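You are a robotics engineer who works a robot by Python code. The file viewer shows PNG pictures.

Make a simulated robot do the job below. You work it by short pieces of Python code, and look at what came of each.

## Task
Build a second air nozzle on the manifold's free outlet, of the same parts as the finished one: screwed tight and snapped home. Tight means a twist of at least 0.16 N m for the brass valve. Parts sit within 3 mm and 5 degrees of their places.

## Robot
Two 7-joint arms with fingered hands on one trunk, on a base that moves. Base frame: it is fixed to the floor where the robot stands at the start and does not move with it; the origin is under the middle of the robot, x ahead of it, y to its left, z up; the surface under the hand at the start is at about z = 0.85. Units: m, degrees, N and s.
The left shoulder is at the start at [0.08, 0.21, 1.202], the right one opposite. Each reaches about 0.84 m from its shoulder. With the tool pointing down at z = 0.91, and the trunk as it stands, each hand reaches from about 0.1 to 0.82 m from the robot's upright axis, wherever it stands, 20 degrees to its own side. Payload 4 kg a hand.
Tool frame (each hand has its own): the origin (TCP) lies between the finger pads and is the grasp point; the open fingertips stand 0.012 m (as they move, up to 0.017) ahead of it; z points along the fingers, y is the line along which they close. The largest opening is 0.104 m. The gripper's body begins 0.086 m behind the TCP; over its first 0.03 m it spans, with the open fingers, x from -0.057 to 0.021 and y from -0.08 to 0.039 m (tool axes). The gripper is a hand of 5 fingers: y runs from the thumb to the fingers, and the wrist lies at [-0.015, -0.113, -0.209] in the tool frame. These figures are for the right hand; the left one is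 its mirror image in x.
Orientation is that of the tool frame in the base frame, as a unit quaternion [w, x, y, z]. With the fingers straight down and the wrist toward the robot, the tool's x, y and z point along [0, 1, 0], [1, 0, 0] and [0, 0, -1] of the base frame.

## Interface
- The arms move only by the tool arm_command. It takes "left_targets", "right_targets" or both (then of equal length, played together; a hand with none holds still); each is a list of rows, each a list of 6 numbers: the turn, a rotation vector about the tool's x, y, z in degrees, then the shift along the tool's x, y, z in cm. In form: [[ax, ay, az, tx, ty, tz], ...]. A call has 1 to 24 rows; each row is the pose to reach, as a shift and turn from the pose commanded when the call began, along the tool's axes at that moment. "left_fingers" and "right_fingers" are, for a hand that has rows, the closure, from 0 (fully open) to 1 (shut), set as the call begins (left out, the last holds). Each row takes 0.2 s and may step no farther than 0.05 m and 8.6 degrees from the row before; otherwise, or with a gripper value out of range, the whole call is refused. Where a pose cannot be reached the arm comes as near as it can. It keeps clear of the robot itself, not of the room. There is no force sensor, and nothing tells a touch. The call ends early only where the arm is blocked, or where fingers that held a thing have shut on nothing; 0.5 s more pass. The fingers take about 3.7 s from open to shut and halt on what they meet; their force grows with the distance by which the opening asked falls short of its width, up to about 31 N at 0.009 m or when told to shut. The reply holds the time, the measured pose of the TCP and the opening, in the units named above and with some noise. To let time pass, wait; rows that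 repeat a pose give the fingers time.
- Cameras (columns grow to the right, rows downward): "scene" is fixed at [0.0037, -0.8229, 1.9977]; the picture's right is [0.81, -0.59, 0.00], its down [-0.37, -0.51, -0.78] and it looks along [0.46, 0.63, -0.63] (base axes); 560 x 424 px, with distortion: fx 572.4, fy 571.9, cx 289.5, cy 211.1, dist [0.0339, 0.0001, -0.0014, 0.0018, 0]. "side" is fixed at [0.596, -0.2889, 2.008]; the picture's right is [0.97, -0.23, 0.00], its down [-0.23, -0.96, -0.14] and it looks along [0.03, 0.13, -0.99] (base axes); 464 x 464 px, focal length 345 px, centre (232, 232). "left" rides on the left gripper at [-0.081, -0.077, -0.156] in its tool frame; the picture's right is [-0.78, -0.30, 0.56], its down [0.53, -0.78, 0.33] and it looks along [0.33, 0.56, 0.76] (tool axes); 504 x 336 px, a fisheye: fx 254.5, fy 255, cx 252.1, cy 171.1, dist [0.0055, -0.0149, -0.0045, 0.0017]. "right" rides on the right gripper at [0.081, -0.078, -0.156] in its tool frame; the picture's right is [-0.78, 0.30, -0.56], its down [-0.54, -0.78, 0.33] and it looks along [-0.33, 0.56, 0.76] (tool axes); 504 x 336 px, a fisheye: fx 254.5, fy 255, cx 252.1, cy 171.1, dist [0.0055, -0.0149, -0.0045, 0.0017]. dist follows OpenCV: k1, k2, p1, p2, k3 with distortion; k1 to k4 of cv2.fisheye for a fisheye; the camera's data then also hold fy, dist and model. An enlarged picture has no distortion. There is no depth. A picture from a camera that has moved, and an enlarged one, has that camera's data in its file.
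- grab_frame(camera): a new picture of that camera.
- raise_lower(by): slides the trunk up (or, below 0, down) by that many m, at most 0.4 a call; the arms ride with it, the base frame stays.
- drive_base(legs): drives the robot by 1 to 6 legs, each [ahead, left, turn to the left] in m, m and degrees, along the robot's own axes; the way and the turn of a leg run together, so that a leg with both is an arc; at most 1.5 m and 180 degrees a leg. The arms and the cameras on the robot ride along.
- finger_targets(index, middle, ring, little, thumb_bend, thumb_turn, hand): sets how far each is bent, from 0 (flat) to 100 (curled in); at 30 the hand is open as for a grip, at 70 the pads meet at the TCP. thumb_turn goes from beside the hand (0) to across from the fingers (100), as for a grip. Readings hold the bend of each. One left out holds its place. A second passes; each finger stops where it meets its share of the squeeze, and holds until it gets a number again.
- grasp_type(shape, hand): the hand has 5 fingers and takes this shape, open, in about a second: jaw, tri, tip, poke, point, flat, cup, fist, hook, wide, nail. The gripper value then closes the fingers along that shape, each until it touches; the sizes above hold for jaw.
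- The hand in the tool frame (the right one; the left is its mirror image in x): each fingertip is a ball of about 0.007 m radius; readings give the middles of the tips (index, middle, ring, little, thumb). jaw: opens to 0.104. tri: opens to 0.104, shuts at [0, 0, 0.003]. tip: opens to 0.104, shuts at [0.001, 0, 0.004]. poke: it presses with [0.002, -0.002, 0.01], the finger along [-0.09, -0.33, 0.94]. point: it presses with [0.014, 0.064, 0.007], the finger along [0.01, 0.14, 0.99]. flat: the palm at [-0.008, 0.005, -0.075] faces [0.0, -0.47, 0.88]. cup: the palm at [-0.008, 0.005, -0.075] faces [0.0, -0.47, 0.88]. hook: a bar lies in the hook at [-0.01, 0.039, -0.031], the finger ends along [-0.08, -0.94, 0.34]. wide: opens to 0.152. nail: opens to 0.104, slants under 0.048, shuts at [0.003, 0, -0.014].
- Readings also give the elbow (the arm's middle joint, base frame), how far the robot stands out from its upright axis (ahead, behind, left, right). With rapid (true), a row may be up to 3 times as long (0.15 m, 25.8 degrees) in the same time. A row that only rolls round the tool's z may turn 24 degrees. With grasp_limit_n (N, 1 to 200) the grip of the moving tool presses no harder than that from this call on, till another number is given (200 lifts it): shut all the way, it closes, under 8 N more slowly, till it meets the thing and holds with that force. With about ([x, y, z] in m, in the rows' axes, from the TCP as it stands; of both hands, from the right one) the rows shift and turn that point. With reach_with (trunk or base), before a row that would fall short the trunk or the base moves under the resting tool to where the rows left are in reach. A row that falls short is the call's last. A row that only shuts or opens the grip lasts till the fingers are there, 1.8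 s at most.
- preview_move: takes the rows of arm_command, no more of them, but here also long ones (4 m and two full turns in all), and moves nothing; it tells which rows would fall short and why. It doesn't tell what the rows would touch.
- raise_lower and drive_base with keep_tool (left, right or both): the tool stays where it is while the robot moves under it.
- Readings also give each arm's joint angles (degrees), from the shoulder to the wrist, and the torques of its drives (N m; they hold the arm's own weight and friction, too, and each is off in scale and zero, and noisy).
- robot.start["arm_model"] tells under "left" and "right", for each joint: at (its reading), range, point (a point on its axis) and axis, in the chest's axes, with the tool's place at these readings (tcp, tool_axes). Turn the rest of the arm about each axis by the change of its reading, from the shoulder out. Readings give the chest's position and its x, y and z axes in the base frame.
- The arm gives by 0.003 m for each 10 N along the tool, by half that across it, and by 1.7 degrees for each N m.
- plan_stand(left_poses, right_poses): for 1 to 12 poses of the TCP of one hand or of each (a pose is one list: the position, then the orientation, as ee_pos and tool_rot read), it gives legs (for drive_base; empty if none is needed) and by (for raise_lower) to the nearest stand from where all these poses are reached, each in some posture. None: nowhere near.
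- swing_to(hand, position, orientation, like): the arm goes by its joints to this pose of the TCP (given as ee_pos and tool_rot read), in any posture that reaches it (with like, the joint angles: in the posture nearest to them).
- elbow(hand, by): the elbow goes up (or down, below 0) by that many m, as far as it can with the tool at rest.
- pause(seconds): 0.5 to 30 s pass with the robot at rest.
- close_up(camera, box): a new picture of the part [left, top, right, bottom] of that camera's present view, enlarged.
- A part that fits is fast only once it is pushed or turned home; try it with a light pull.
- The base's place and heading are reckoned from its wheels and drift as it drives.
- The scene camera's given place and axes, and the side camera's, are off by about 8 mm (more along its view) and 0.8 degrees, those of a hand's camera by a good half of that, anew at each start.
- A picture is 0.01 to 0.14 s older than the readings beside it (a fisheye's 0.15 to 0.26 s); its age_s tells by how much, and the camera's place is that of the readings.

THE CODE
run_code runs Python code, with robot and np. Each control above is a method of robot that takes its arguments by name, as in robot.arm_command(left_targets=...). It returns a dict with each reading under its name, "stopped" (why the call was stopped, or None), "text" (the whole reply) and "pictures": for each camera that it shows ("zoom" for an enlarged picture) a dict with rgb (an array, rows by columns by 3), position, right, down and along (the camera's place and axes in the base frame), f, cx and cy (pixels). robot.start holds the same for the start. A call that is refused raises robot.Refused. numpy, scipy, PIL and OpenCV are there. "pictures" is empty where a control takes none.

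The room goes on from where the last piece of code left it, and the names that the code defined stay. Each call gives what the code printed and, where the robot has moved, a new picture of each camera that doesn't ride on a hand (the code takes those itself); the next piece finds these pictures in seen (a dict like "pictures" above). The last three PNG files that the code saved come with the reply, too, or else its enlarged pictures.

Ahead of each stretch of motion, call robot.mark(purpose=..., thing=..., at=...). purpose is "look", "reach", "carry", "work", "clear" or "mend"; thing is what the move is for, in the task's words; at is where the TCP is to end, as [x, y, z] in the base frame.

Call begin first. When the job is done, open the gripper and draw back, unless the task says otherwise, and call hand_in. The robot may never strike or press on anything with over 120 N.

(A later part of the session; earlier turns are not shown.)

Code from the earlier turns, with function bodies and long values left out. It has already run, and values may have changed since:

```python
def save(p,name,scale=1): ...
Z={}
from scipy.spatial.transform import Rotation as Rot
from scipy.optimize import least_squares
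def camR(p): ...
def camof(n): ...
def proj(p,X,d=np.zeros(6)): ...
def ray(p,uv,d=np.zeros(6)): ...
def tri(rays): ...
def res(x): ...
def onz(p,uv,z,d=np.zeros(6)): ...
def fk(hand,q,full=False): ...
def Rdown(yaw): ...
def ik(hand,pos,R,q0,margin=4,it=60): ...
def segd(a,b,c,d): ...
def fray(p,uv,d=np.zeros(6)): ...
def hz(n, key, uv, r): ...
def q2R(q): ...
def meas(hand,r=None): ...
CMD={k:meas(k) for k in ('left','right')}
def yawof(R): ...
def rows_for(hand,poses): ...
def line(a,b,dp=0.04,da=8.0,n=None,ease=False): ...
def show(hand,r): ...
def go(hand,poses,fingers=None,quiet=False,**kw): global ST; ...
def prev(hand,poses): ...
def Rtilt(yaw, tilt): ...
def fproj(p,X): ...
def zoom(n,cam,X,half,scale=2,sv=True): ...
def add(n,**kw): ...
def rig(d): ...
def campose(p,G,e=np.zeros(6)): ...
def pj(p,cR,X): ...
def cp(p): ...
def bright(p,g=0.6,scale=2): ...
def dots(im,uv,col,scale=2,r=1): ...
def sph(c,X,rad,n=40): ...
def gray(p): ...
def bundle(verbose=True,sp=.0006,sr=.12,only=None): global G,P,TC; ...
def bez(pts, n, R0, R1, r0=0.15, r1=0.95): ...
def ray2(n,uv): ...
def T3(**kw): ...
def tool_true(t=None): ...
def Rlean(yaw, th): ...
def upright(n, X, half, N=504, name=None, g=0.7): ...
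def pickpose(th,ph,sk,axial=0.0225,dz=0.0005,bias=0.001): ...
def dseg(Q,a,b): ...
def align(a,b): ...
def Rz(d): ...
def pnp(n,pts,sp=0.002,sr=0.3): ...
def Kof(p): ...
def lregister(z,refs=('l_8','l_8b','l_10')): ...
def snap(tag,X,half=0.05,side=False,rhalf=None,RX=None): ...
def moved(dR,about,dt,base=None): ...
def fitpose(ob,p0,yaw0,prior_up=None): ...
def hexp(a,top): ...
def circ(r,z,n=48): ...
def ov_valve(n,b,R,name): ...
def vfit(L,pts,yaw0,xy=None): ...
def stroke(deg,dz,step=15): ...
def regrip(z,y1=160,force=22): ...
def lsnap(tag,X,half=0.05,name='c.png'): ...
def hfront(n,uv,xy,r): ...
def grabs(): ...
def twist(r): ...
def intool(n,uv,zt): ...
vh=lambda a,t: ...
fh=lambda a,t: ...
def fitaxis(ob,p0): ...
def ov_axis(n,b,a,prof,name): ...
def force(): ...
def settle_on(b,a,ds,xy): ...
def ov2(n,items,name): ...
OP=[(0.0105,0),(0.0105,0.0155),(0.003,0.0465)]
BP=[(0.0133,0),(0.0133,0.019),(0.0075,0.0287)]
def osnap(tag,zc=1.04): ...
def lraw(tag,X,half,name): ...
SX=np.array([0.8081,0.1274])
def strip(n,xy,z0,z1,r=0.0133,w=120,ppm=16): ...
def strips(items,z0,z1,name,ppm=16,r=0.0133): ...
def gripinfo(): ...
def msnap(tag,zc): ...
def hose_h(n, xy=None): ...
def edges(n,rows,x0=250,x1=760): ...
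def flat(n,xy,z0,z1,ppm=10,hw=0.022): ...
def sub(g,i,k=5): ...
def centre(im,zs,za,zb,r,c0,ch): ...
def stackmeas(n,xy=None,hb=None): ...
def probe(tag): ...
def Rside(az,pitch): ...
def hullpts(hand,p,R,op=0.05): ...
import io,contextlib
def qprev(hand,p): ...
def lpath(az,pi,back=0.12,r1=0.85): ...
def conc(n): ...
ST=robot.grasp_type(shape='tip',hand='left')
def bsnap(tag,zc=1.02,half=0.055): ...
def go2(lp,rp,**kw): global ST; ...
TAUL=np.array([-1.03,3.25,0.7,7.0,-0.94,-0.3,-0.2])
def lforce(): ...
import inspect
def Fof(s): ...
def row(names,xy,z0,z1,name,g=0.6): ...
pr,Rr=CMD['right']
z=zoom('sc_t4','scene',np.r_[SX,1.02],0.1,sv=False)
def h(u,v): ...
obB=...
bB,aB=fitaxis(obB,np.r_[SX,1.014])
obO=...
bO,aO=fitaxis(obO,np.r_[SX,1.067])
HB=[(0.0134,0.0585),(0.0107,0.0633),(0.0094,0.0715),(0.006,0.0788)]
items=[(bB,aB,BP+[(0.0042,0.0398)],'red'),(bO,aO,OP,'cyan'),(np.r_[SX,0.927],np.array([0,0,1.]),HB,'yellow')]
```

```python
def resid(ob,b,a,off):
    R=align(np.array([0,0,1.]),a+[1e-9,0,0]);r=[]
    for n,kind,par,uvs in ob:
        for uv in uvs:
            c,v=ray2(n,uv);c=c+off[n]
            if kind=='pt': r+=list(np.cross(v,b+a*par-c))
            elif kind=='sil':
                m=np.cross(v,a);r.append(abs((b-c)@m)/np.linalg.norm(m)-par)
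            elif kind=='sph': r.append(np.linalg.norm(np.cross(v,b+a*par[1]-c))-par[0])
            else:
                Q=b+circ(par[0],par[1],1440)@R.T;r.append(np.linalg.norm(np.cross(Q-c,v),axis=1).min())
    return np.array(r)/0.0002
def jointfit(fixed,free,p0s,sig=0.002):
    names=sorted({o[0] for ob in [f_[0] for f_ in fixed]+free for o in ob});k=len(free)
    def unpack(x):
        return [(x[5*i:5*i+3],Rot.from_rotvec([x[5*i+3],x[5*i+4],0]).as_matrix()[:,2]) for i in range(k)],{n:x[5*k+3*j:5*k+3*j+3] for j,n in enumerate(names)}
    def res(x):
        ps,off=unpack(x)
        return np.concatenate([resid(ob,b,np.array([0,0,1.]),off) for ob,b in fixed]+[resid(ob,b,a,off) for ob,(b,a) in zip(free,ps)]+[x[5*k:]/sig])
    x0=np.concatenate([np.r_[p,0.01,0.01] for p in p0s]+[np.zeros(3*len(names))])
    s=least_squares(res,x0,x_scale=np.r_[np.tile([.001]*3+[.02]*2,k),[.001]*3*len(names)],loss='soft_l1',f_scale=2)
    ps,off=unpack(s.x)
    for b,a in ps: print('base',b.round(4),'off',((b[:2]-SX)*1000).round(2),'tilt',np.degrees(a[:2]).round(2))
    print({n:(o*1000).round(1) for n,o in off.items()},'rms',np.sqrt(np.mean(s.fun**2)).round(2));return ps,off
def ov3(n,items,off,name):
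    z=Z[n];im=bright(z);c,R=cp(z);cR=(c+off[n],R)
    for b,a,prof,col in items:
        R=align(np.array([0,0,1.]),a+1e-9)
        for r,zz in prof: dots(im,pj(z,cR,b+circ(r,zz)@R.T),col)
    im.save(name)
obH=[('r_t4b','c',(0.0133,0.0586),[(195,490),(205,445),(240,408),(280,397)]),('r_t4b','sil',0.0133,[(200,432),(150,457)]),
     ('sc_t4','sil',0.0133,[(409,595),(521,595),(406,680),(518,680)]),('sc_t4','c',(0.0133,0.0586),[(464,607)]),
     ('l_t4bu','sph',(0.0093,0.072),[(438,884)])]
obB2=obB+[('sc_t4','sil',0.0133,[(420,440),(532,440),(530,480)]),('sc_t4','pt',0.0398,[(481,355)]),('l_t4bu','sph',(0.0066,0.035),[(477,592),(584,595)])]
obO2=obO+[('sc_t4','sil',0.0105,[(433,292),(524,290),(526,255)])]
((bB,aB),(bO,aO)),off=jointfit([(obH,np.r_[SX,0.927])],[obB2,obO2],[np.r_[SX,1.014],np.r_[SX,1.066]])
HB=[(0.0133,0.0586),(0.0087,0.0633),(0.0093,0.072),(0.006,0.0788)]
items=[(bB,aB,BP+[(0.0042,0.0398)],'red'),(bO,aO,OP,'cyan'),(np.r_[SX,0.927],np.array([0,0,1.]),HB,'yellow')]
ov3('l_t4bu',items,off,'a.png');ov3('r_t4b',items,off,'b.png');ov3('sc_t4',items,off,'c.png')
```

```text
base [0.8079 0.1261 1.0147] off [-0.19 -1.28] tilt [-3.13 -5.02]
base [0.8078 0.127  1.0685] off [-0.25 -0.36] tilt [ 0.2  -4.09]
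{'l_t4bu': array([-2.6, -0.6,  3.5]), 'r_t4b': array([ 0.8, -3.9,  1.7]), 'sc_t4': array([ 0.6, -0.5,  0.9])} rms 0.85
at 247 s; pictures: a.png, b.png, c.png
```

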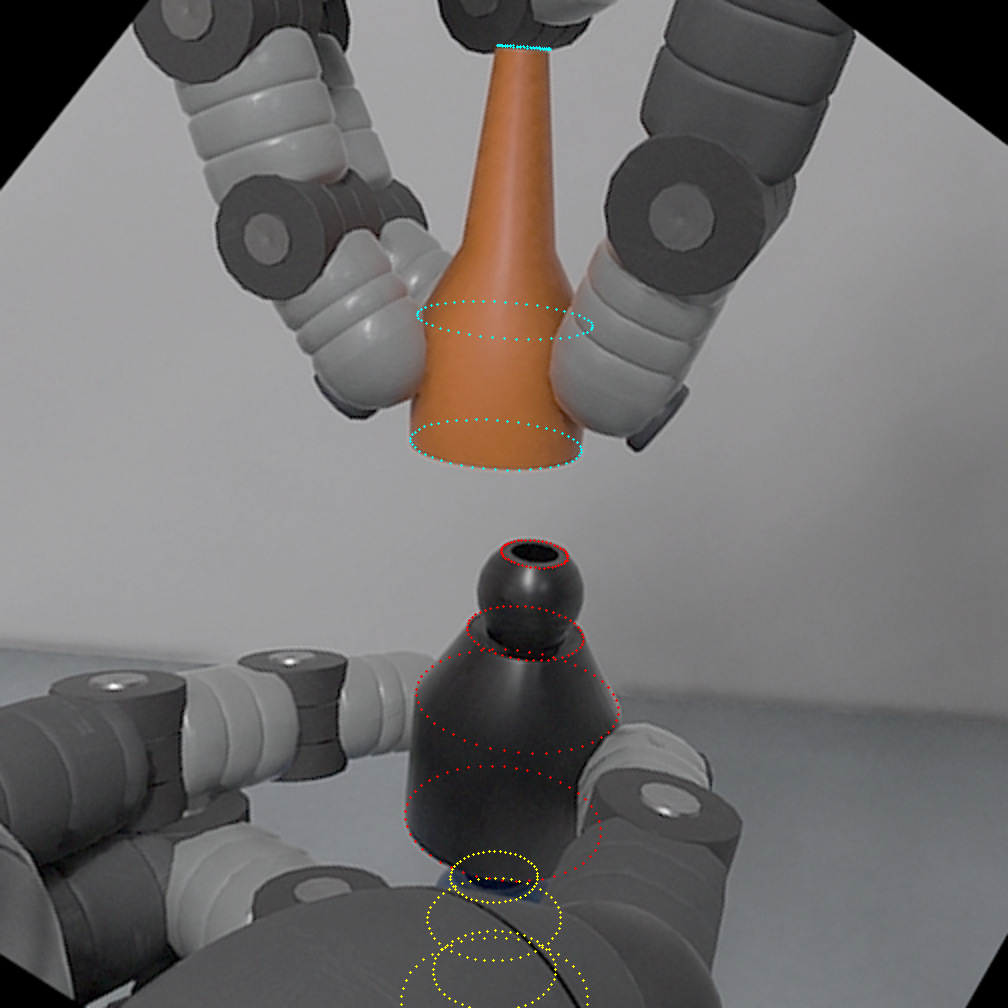

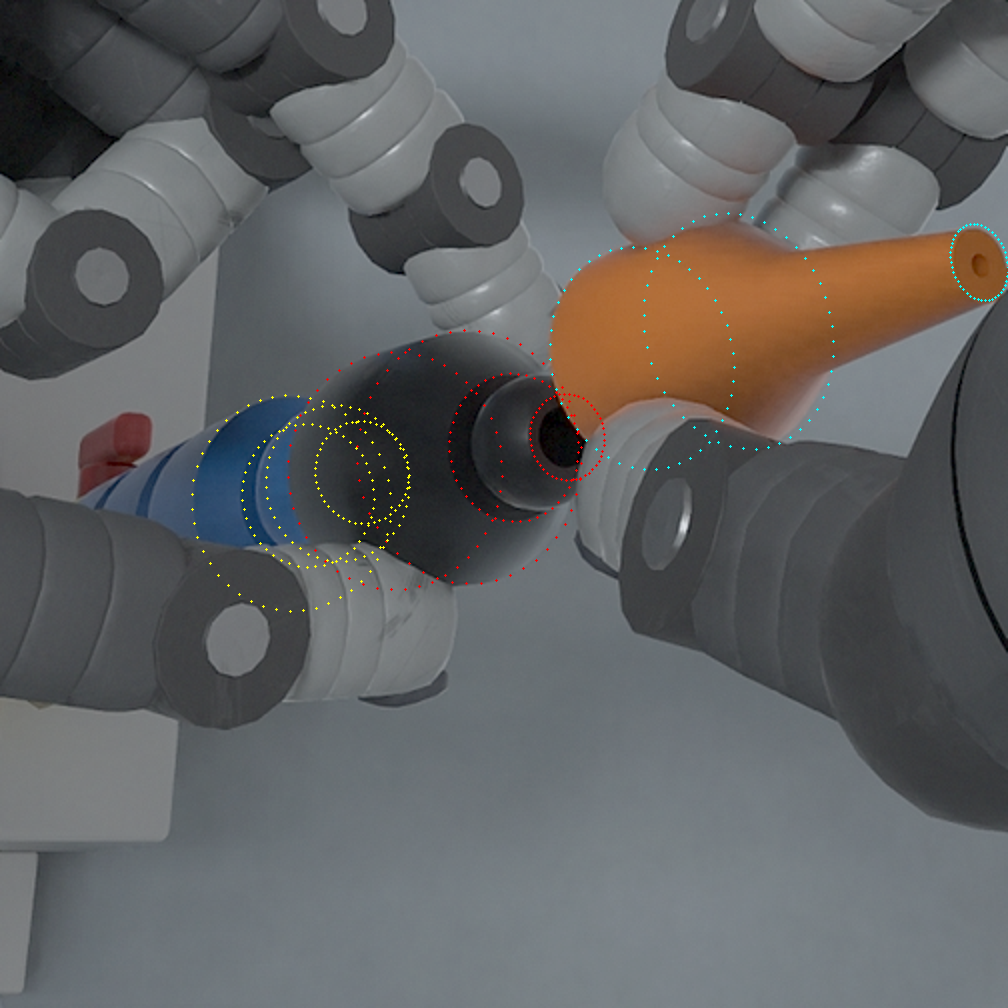

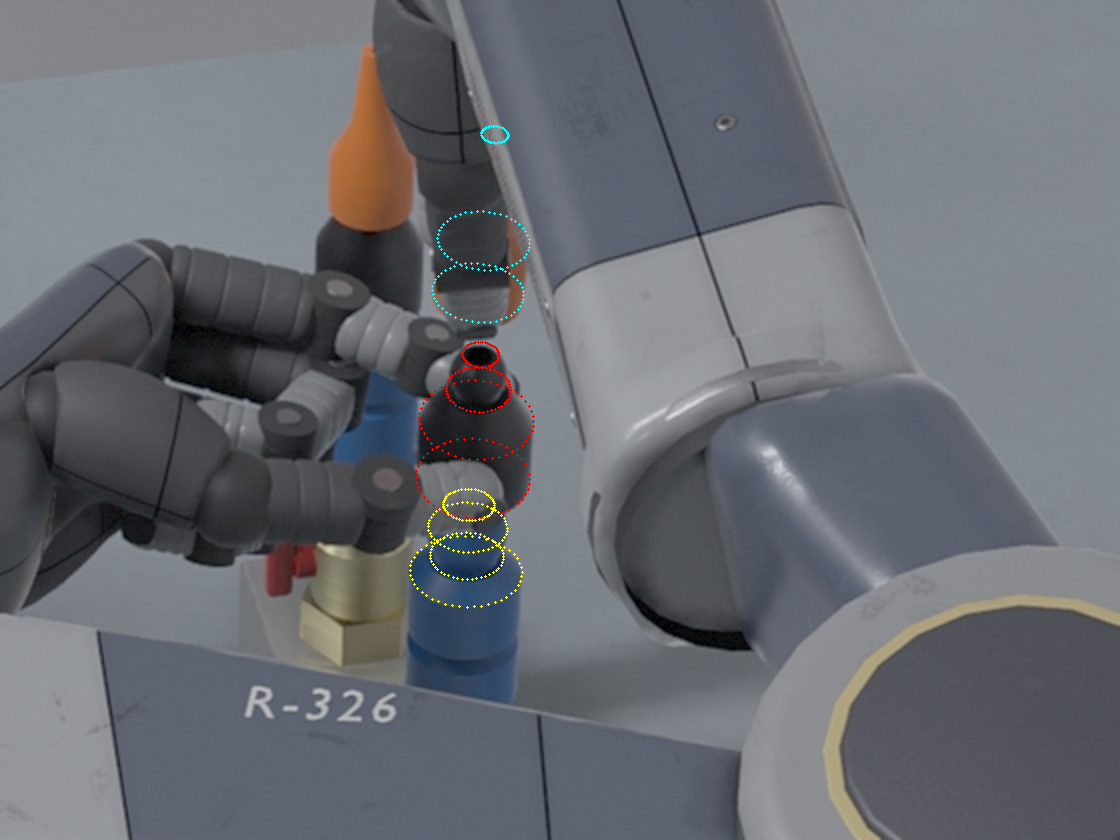

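```python
def settle(hand,b,a,ds,xy,n=3):
    rv=Rot.from_matrix(align(a,np.array([0,0,1.]))).as_rotvec();dxy=np.r_[xy[:2]-b[:2],0]
    return [moved(Rot.from_rotvec(rv*min(1,(i+1)/n)).as_matrix(),b,dxy*min(1,(i+1)/n)-[0,0,d],base=CMD[hand]) for i,d in enumerate(ds)]
LP=settle('left',bB,aB,[0.001,0.003,0.006,0.009,0.009],SX)
RP=settle('right',bO,aO,[0.001,0.003,0.006,0.009,0.009],SX)
r=robot.preview_move(left_targets=rows_for('left',LP),right_targets=rows_for('right',RP));print(r['text'])
if r['text'].startswith('every row'):
    robot.mark(purpose='mend',thing='black adapter back onto the hose',at=[float(v) for v in LP[-1][0]-[0,0,0.014]])
    go2(LP,RP)
    force();lforce();gripinfo()
    z=zoom('l_t5','left',np.r_[SX,1.049],0.068,sv=False);upright('l_t5',np.r_[SX,1.049],0.062,name='a.png',g=0.6)
    z=zoom('r_t5','right',np.r_[SX,1.038],0.05,sv=False);bright(z).save('b.png')
    z=zoom('sc_t5','scene',np.r_[SX,1.02],0.1,sv=False);bright(z,0.6).save('c.png')
```

```text
every row is in reach
left fingertips at the last pose, as now bent (base frame): [[0.819, 0.141, 1.018], [0.761, 0.171, 1.015], [0.752, 0.174, 0.998], [0.747, 0.175, 0.987], [0.795, 0.116, 1.018]]
right fingertips at the last pose, as now bent (base frame): [[0.809, 0.143, 1.068], [0.822, 0.132, 1.067], [0.819, 0.111, 1.138], [0.827, 0.102, 1.144], [0.797, 0.118, 1.068]]
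t=248.3 left pos [0.8058 0.1335 1.0177] err_mm [-1.8  0.8  0.9] rot_err [ 0.52 -0.09  0.34] yaw 48.3 open 0.021 stopped None
   q [-14.1, 1.4, -40.6, 110.7, 115.9, 56.8, -30.7] tau [-0.93, 4.06, 0.74, 6.86, -0.89, -0.44, -0.2] chest z 1.2017
t=248.3 right pos [0.8064 0.1289 1.0711] err_mm [ 0.7  0.1 -0.8] rot_err [ 0.05 -0.19  0.05] yaw 45.1 open 0.0136 stopped None
   q [42.4, 102.0, -80.7, 107.0, 88.1, -62.4, 23.8] tau [-0.78, 8.91, 5.75, -0.79, -0.32, 0.93, -0.08] chest z 1.2017
force by hand [-0.2 -0.6  0.4]
force by left [ 2.5 -1.3  0.2]
centre [-1.   0.5] d 15.5 [66.0, 65.0, 100.0, 100.0, 65.0, 100.0]
l_t5 [197, 108, 391, 302] 546.5 132.2 154.0 [0.6524 0.1815 1.1177]
r_t5 [170, 167, 286, 283] 998.7 359.4 16.3 [0.6927 0.1376 1.2251]
sc_t5 [285, 167, 357, 239] 3336.3 96.5 257.2 [ 0.0037 -0.8229  1.9977]
at 248 s; pictures: scene, side, a.png, b.png, c.png
```

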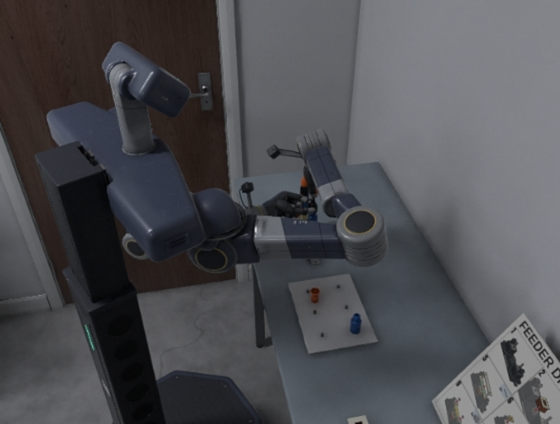

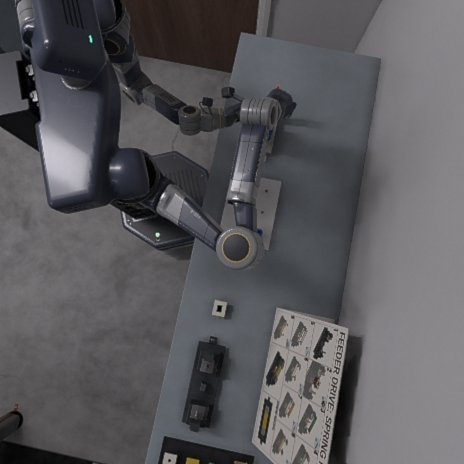

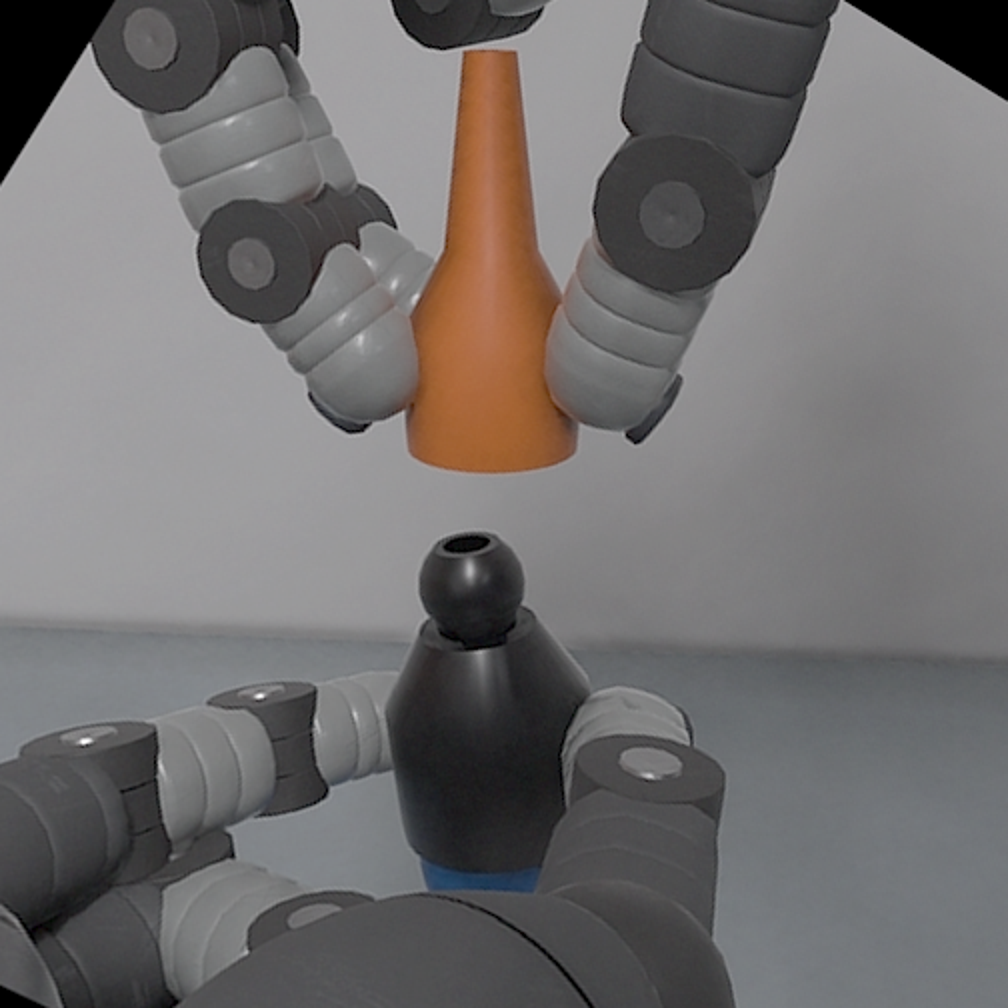

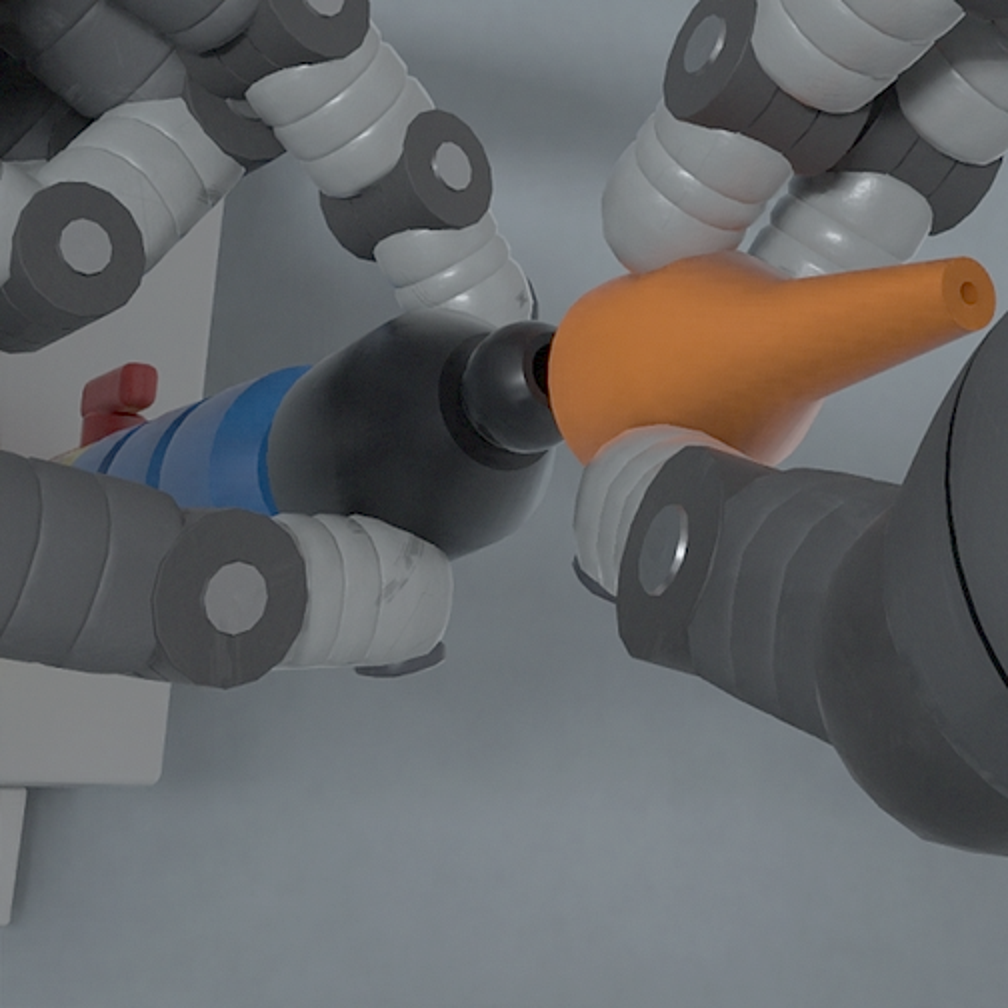

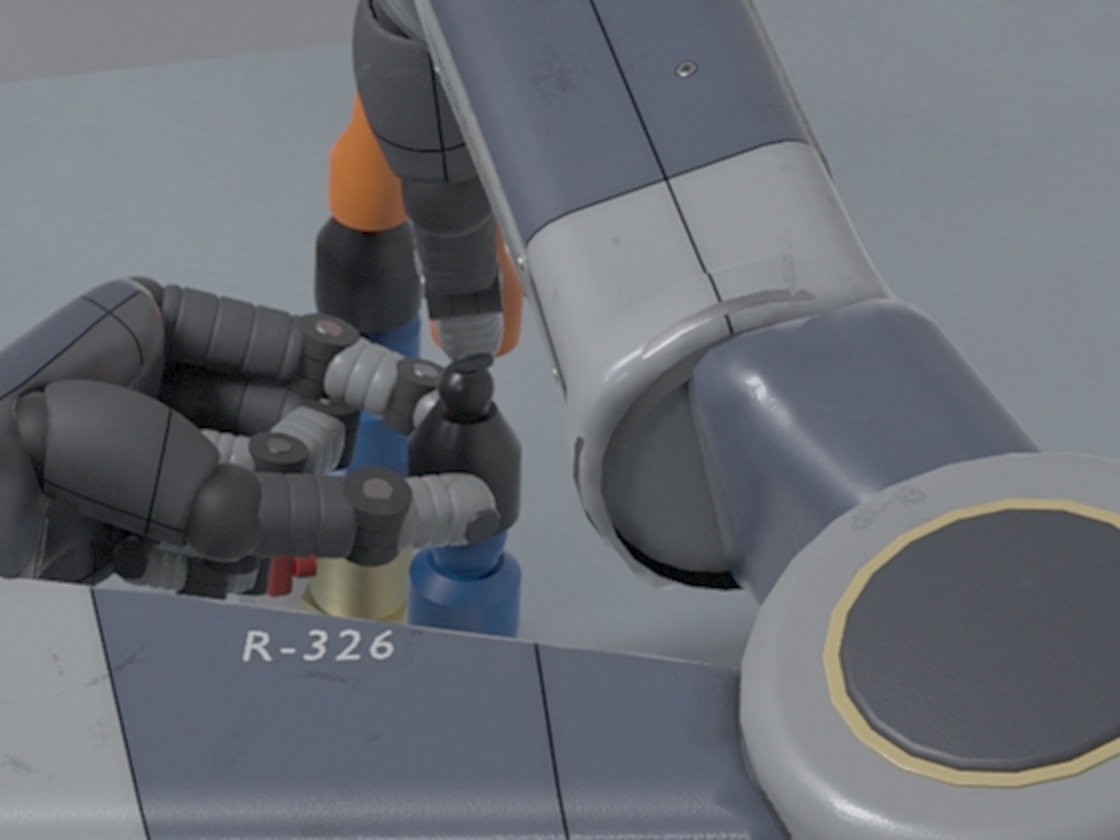

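```python
obB=[('l_t5u','pt',0.0398,[(467,544)]),('l_t5u','sil',0.0133,[(388,735),(396,780),(405,828)]),('l_t5u','sph',(0.0066,0.035),[(419,588),(524,580)]),
     ('l_t5u','c',(0.0075,0.0287),[(419,635),(536,616),(480,649)]),('l_t5u','c',(0.0133,0.0),[(422,857),(480,873),(530,867)]),
     ('r_t5','c',(0.0075,0.0287),[(439,395),(460,342),(510,470),(460,446)]),('r_t5','c',(0.0133,0.019),[(440,308),(490,545),(540,503)]),
     ('r_t5','c',(0.0133,0.0),[(267,460),(285,395),(275,510)]),
     ('sc_t5','sil',0.0133,[(409,465),(521,465),(519,500)]),('sc_t5','sph',(0.0066,0.035),[(437,390),(493,390)])]
obO=[('l_t5u','pt',0.0465,[(490,51)]),('l_t5u','sil',0.0105,[(407,420),(408,445),(577,425),(577,445)]),('l_t5u','c',(0.0105,0.0),[(440,468),(495,472),(555,465)]),
     ('r_t5','pt',0.0465,[(968,293)]),('r_t5','c',(0.0105,0.0),[(549,385),(562,327),(566,443)]),('sc_t5','sil',0.0105,[(430,330),(522,325)])]
obH=[('r_t5','c',(0.0133,0.0586),[(210,470),(220,425),(250,385),(295,367)]),('r_t5','sil',0.0133,[(210,398),(160,418)]),
     ('sc_t5','sil',0.0133,[(409,595),(521,595)]),('sc_t5','c',(0.0133,0.0586),[(464,607)]),
     ('l_t5u','sph',(0.0093,0.072),[(421,866),(428,887)])]
((bB,aB),(bO,aO)),off=jointfit([(obH,np.r_[SX,0.927])],[obB,obO],[np.r_[SX,1.006],np.r_[SX,1.058]])
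items=[(bB,aB,BP+[(0.0042,0.0398)],'red'),(bO,aO,OP,'cyan'),(np.r_[SX,0.927],np.array([0,0,1.]),HB,'yellow')]
ov3('l_t5u',items,off,'a.png');ov3('r_t5',items,off,'b.png');print(ST['left_fingertips'])
```

```text
base [0.8054 0.1263 1.0066] off [-2.71 -1.13] tilt [3.32 5.67]
base [0.8077 0.1267 1.0593] off [-0.42 -0.7 ] tilt [-0.22  0.1 ]
{'l_t5u': array([-4.2, -0.9,  3.7]), 'r_t5': array([ 0.1, -3.2,  2.3]), 'sc_t5': array([ 0.7, -0.4,  0.9])} rms 0.81
[[-0.0003, 0.0128, 0.0044], [0.0079, -0.0023, -0.0587], [0.0256, -0.0037, -0.0663], [0.037, -0.0057, -0.0703], [-0.0005, -0.0217, 0.0037]]
at 248 s; pictures: a.png, b.png
```

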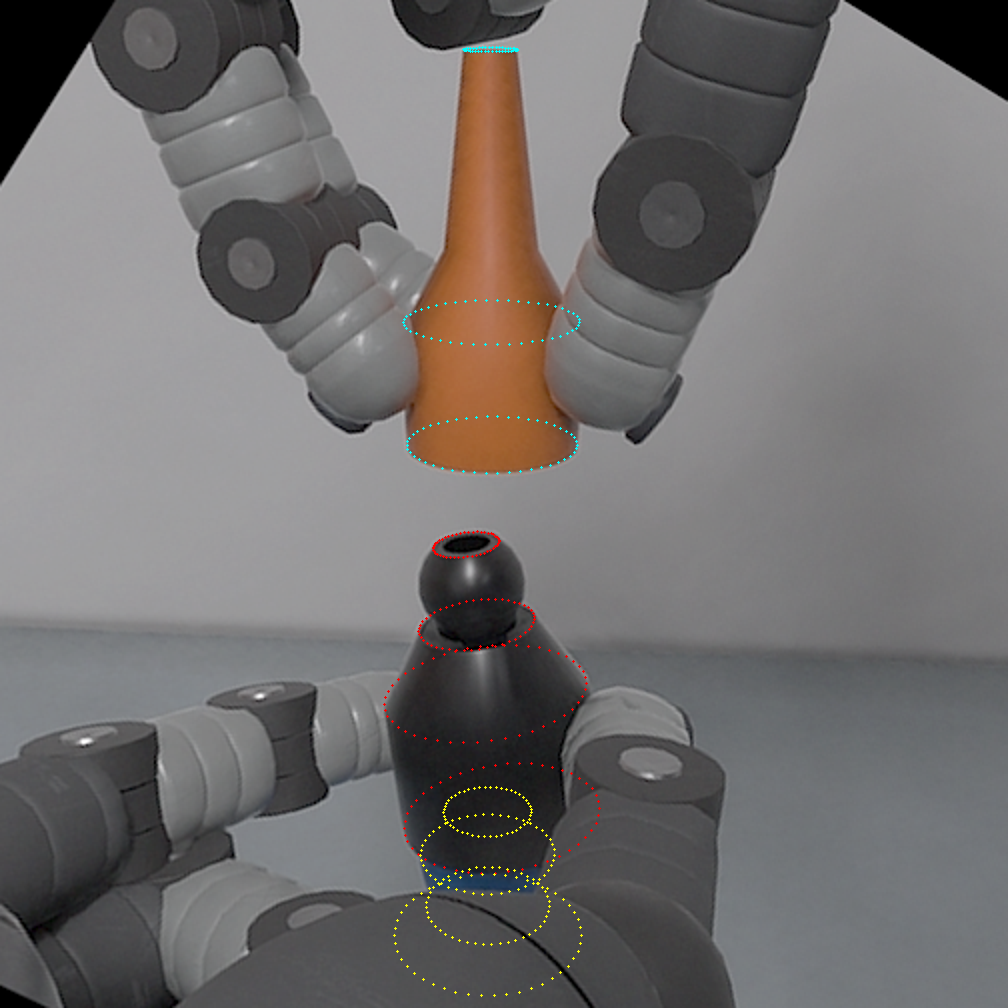

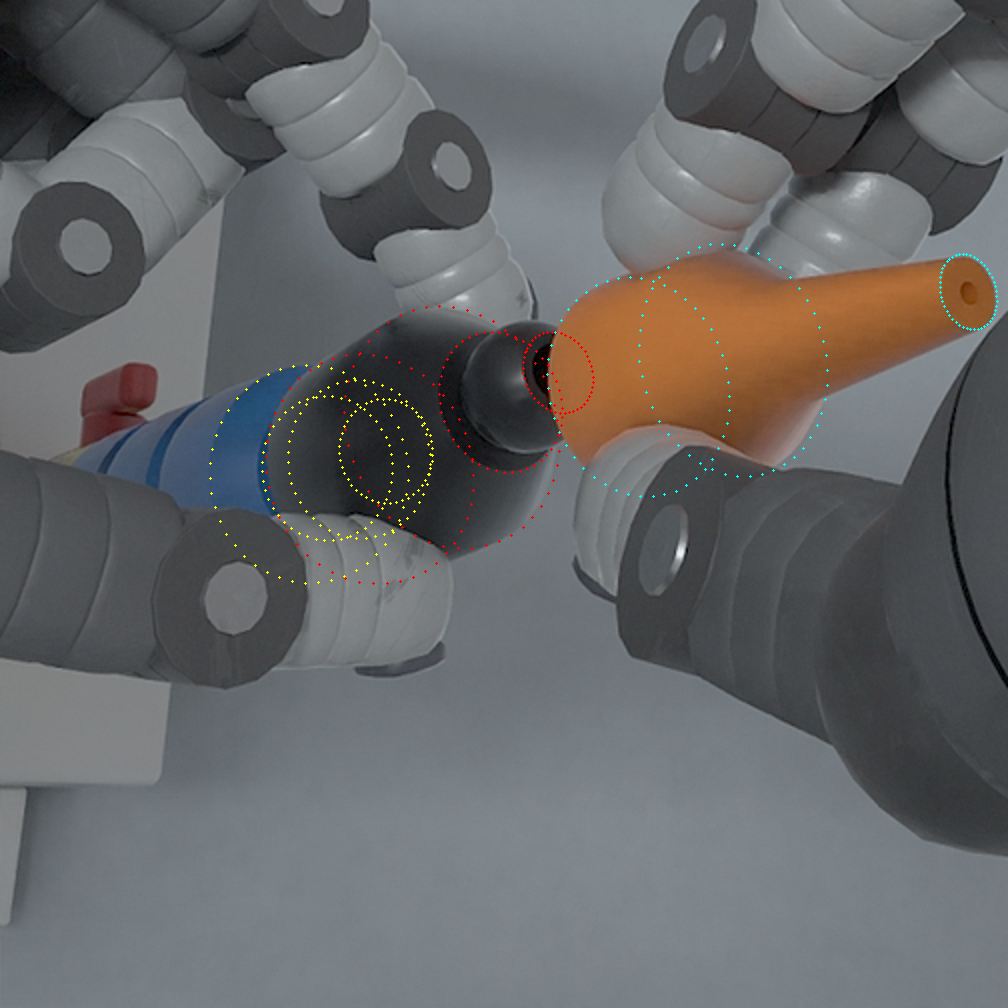

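```python
LP=settle('left',bB,aB,[0.0,0.0,0.0005,0.003,0.003],SX-[0.0004,0.0001])
print(qprev('left',LP),LP[-1][0])
go('left',LP,fingers=1.0,grasp_limit_n=11)
lforce()
def look3(tag,zl,zr):
    with contextlib.redirect_stdout(io.StringIO()):
        z=zoom('l_'+tag,'left',np.r_[SX,zl],0.068,sv=False);upright('l_'+tag,np.r_[SX,zl],0.062,name='a.png',g=0.6)
        z=zoom('r_'+tag,'right',np.r_[SX,zr],0.05,sv=False);bright(z).save('b.png')
        z=zoom('sc_'+tag,'scene',np.r_[SX,1.02],0.1,sv=False);bright(z,0.6).save('c.png')
look3('t6',1.046,1.038)
```

```text
every row is in reach [0.8093 0.1326 1.0145]
t=249.5 left pos [0.8101 0.1332 1.0158] err_mm [0.8 0.6 1.3] rot_err [-0.05 -0.39  0.12] yaw 48.1 open 0.0221 stopped None
   q [-13.8, 0.6, -40.3, 109.1, 111.0, 54.1, -32.0] tau [-0.95, 3.51, 0.72, 6.89, -0.95, -0.34, -0.15] chest z 1.2017
force by left [ 0.7 -0.3  0.3]
at 250 s; pictures: scene, side, a.png, b.png, c.png
```

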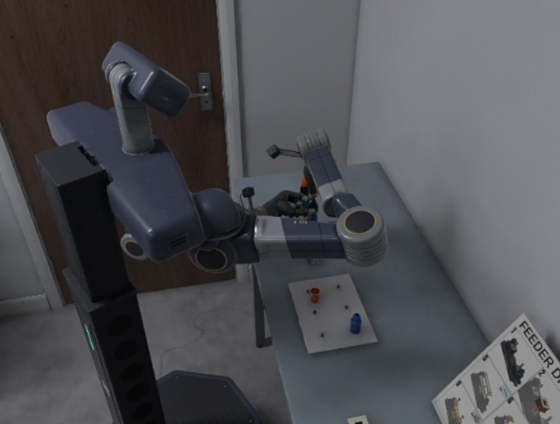

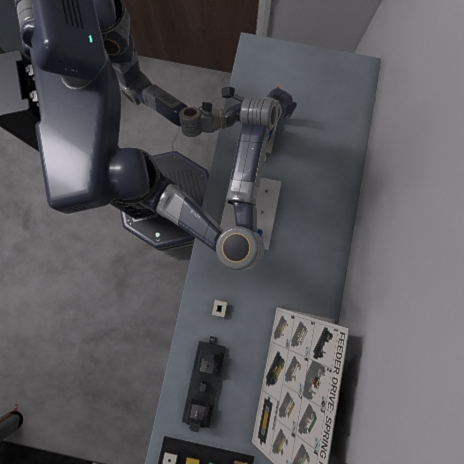

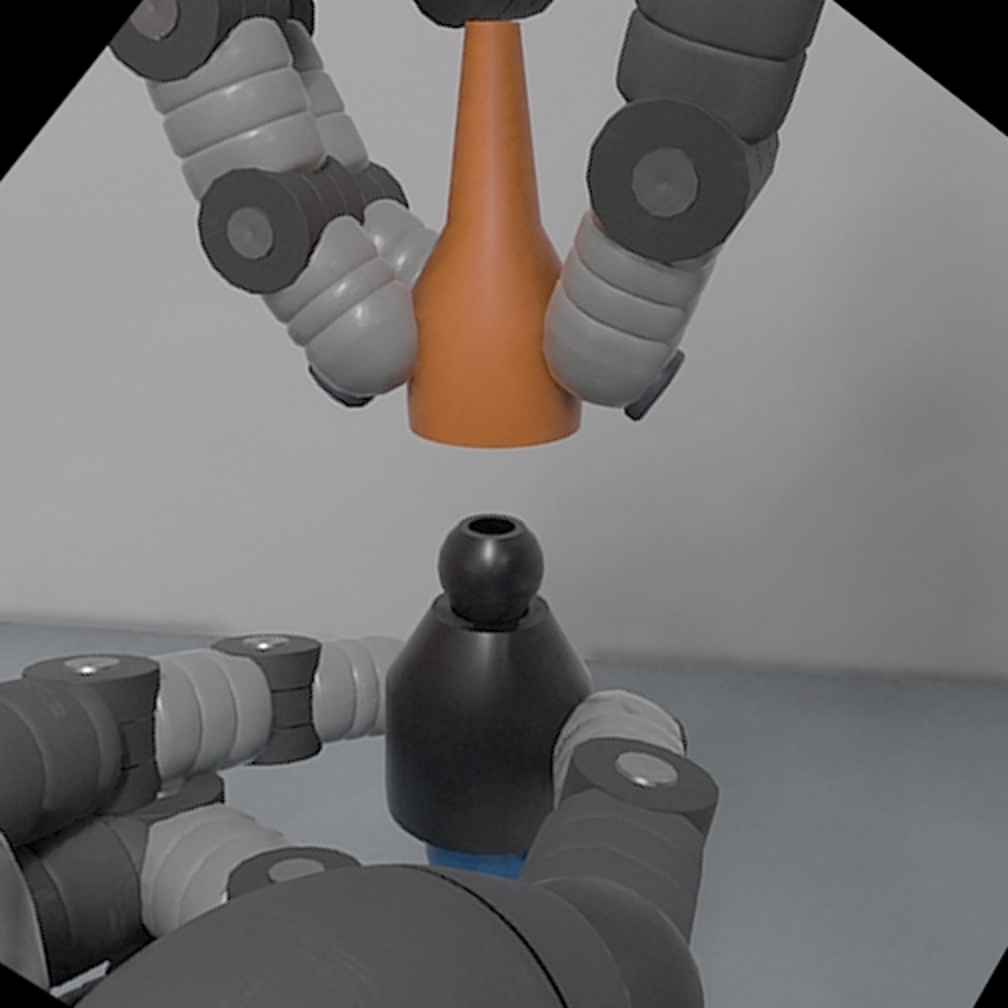

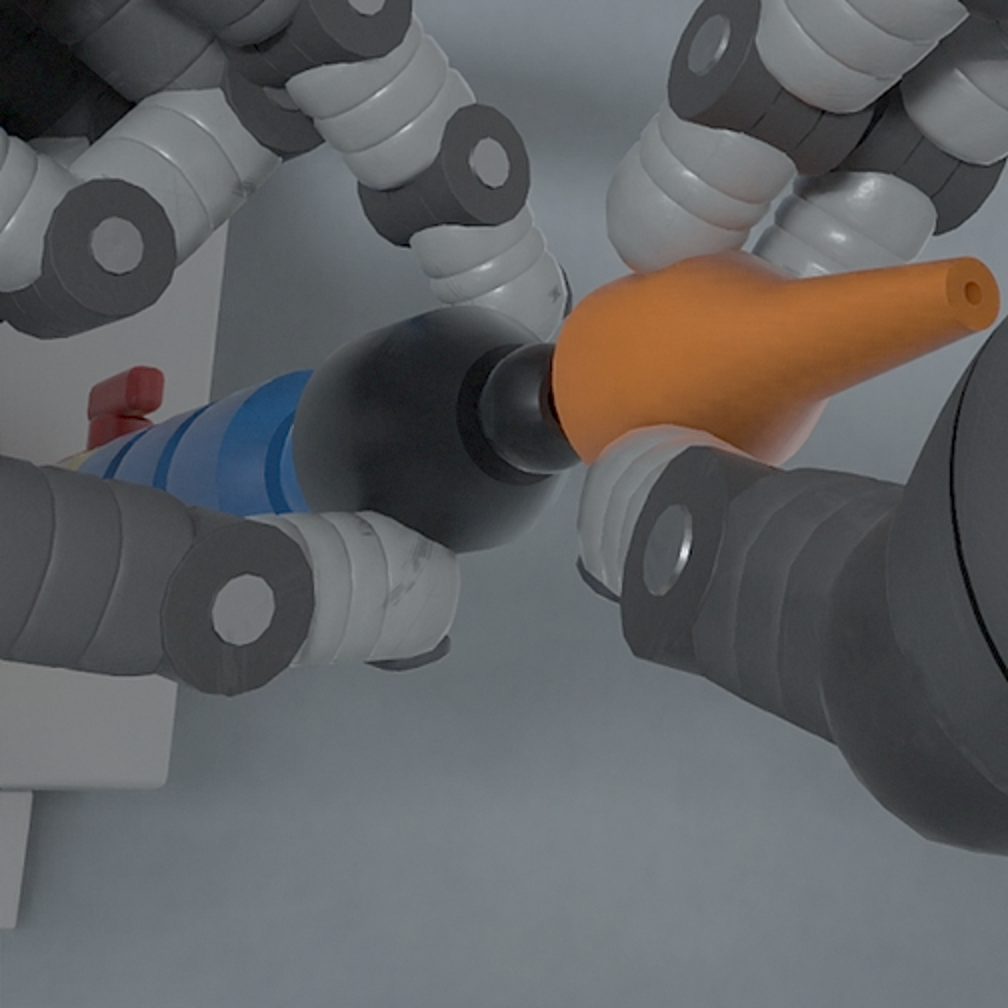

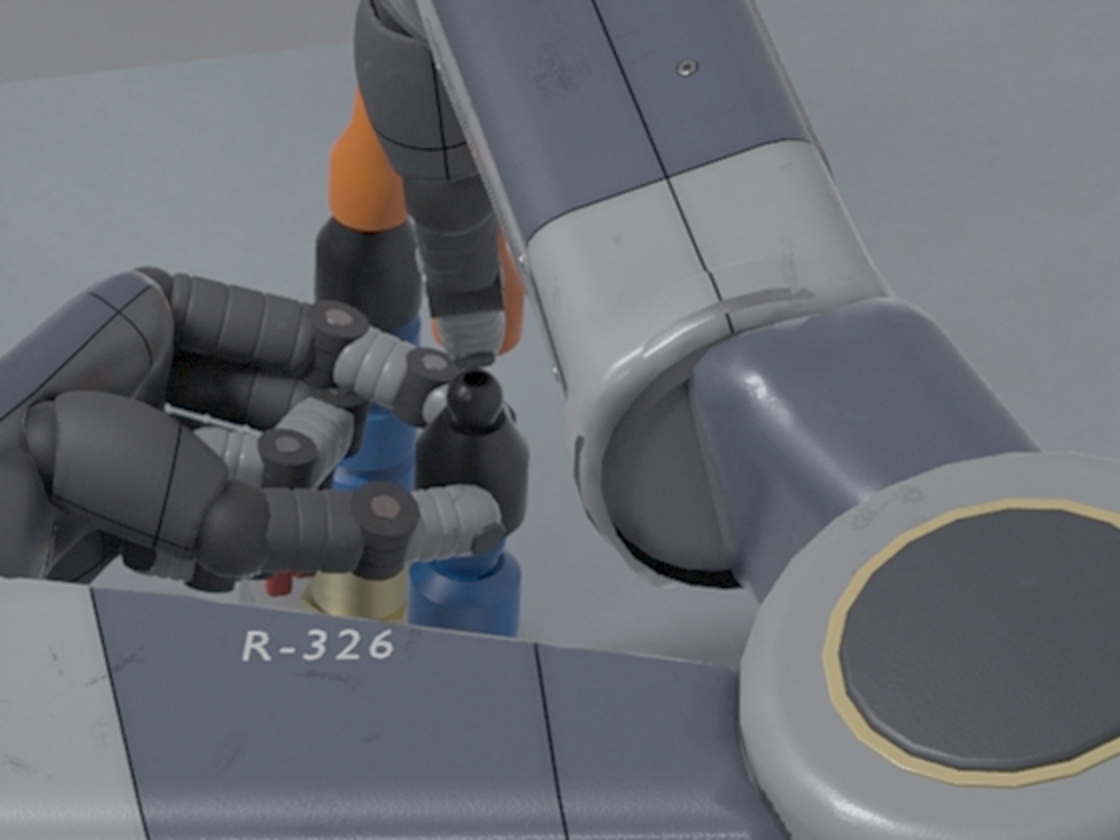

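```python
obB=[('l_t6u','pt',0.0398,[(492,526)]),('l_t6u','sil',0.0133,[(386,705),(386,750),(387,795)]),('l_t6u','sph',(0.0066,0.035),[(439,566),(544,567)]),
     ('l_t6u','c',(0.0075,0.0287),[(432,607),(549,609),(490,632)]),('l_t6u','c',(0.0133,0.0),[(410,833),(460,851),(510,853)]),
     ('r_t6','c',(0.0075,0.0287),[(457,415),(478,358),(530,485),(478,462)]),('r_t6','c',(0.0133,0.019),[(470,306),(480,549),(535,518)]),
     ('r_t6','c',(0.0133,0.0),[(292,445),(305,388),(307,505)]),
     ('sc_t6','sil',0.0133,[(416,465),(528,465),(526,505)]),('sc_t6','sph',(0.0066,0.035),[(448,397),(503,397)])]
obO=[('l_t6u','pt',0.0465,[(493,21)]),('l_t6u','sil',0.0105,[(408,395),(409,420),(581,405),(580,422)]),('l_t6u','c',(0.0105,0.0),[(440,443),(495,448),(555,441)]),
     ('r_t6','pt',0.0465,[(973,293)]),('r_t6','c',(0.0105,0.0),[(553,385),(566,327),(570,443)]),('sc_t6','sil',0.0105,[(432,328),(524,323)])]
obH=[('r_t6','c',(0.0133,0.0586),[(216,472),(226,428),(256,389),(300,371)]),('r_t6','sil',0.0133,[(216,401),(166,421)]),
     ('sc_t6','sil',0.0133,[(409,595),(521,595)]),('sc_t6','c',(0.0133,0.0586),[(464,607)]),
     ('l_t6u','sph',(0.0093,0.072),[(426,848),(429,862)])]
((bB,aB),(bO,aO)),off=jointfit([(obH,np.r_[SX,0.927])],[obB,obO],[np.r_[SX,1.004],np.r_[SX,1.058]])
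print(CMD['left'])
```

```text
base [0.8094 0.1284 1.0051] off [1.35 1.04] tilt [-0.97 -1.44]
base [0.8084 0.1271 1.0585] off [ 0.35 -0.25] tilt [ 0.56 -0.09]
{'l_t6u': array([-2.5, -0.5,  2.9]), 'r_t6': array([-0.9, -2.4,  3.3]), 'sc_t6': array([ 0.7, -0.5,  0.9])} rms 0.74
(array([0.8093, 0.1326, 1.0145]), array([[-0.0742,  0.669 ,  0.7396],
       [ 0.0812,  0.7432, -0.6641],
       [-0.9939,  0.0108, -0.1095]]))
at 250 s; pictures: none, as the robot has not moved
```

```python
TAUL_old=TAUL;TAUL=np.array(ST['left_joint torques'])
pl,Rl=CMD['left']
LP=[(pl+[-0.0012*k,-0.0009*k,-d],Rl) for k,d in ((0.7,0.002),(1,0.006),(1,0.010),(1,0.0135),(1.1,0.0165),(1.2,0.0195),(1.2,0.0195))]
print(qprev('left',LP))
robot.mark(purpose='work',thing='press the black adapter home on the hose',at=[float(v) for v in LP[-1][0]])
go('left',LP);lforce();look3('t7',1.035,1.03);print(ST['left_fingertips'])
```

```text
every row is in reach
t=251.0 left pos [0.8069 0.1318 1.0009] err_mm [-1.   0.2  5.9] rot_err [-0.42 -1.11  0.03] yaw 48.1 open 0.0229 stopped None
   q [-13.6, -1.2, -39.9, 106.8, 107.1, 51.7, -27.5] tau [-1.14, -1.18, 0.54, 1.85, 0.61, 0.6, -0.49] chest z 1.2021
force by left [ -0.5  -0.1 -10.4]
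[[0.0002, 0.014, 0.0039], [0.0079, -0.0023, -0.0587], [0.0256, -0.0037, -0.0663], [0.037, -0.0057, -0.0703], [-0.0012, -0.0209, 0.0023]]
at 251 s; pictures: scene, side, a.png, b.png, c.png
```

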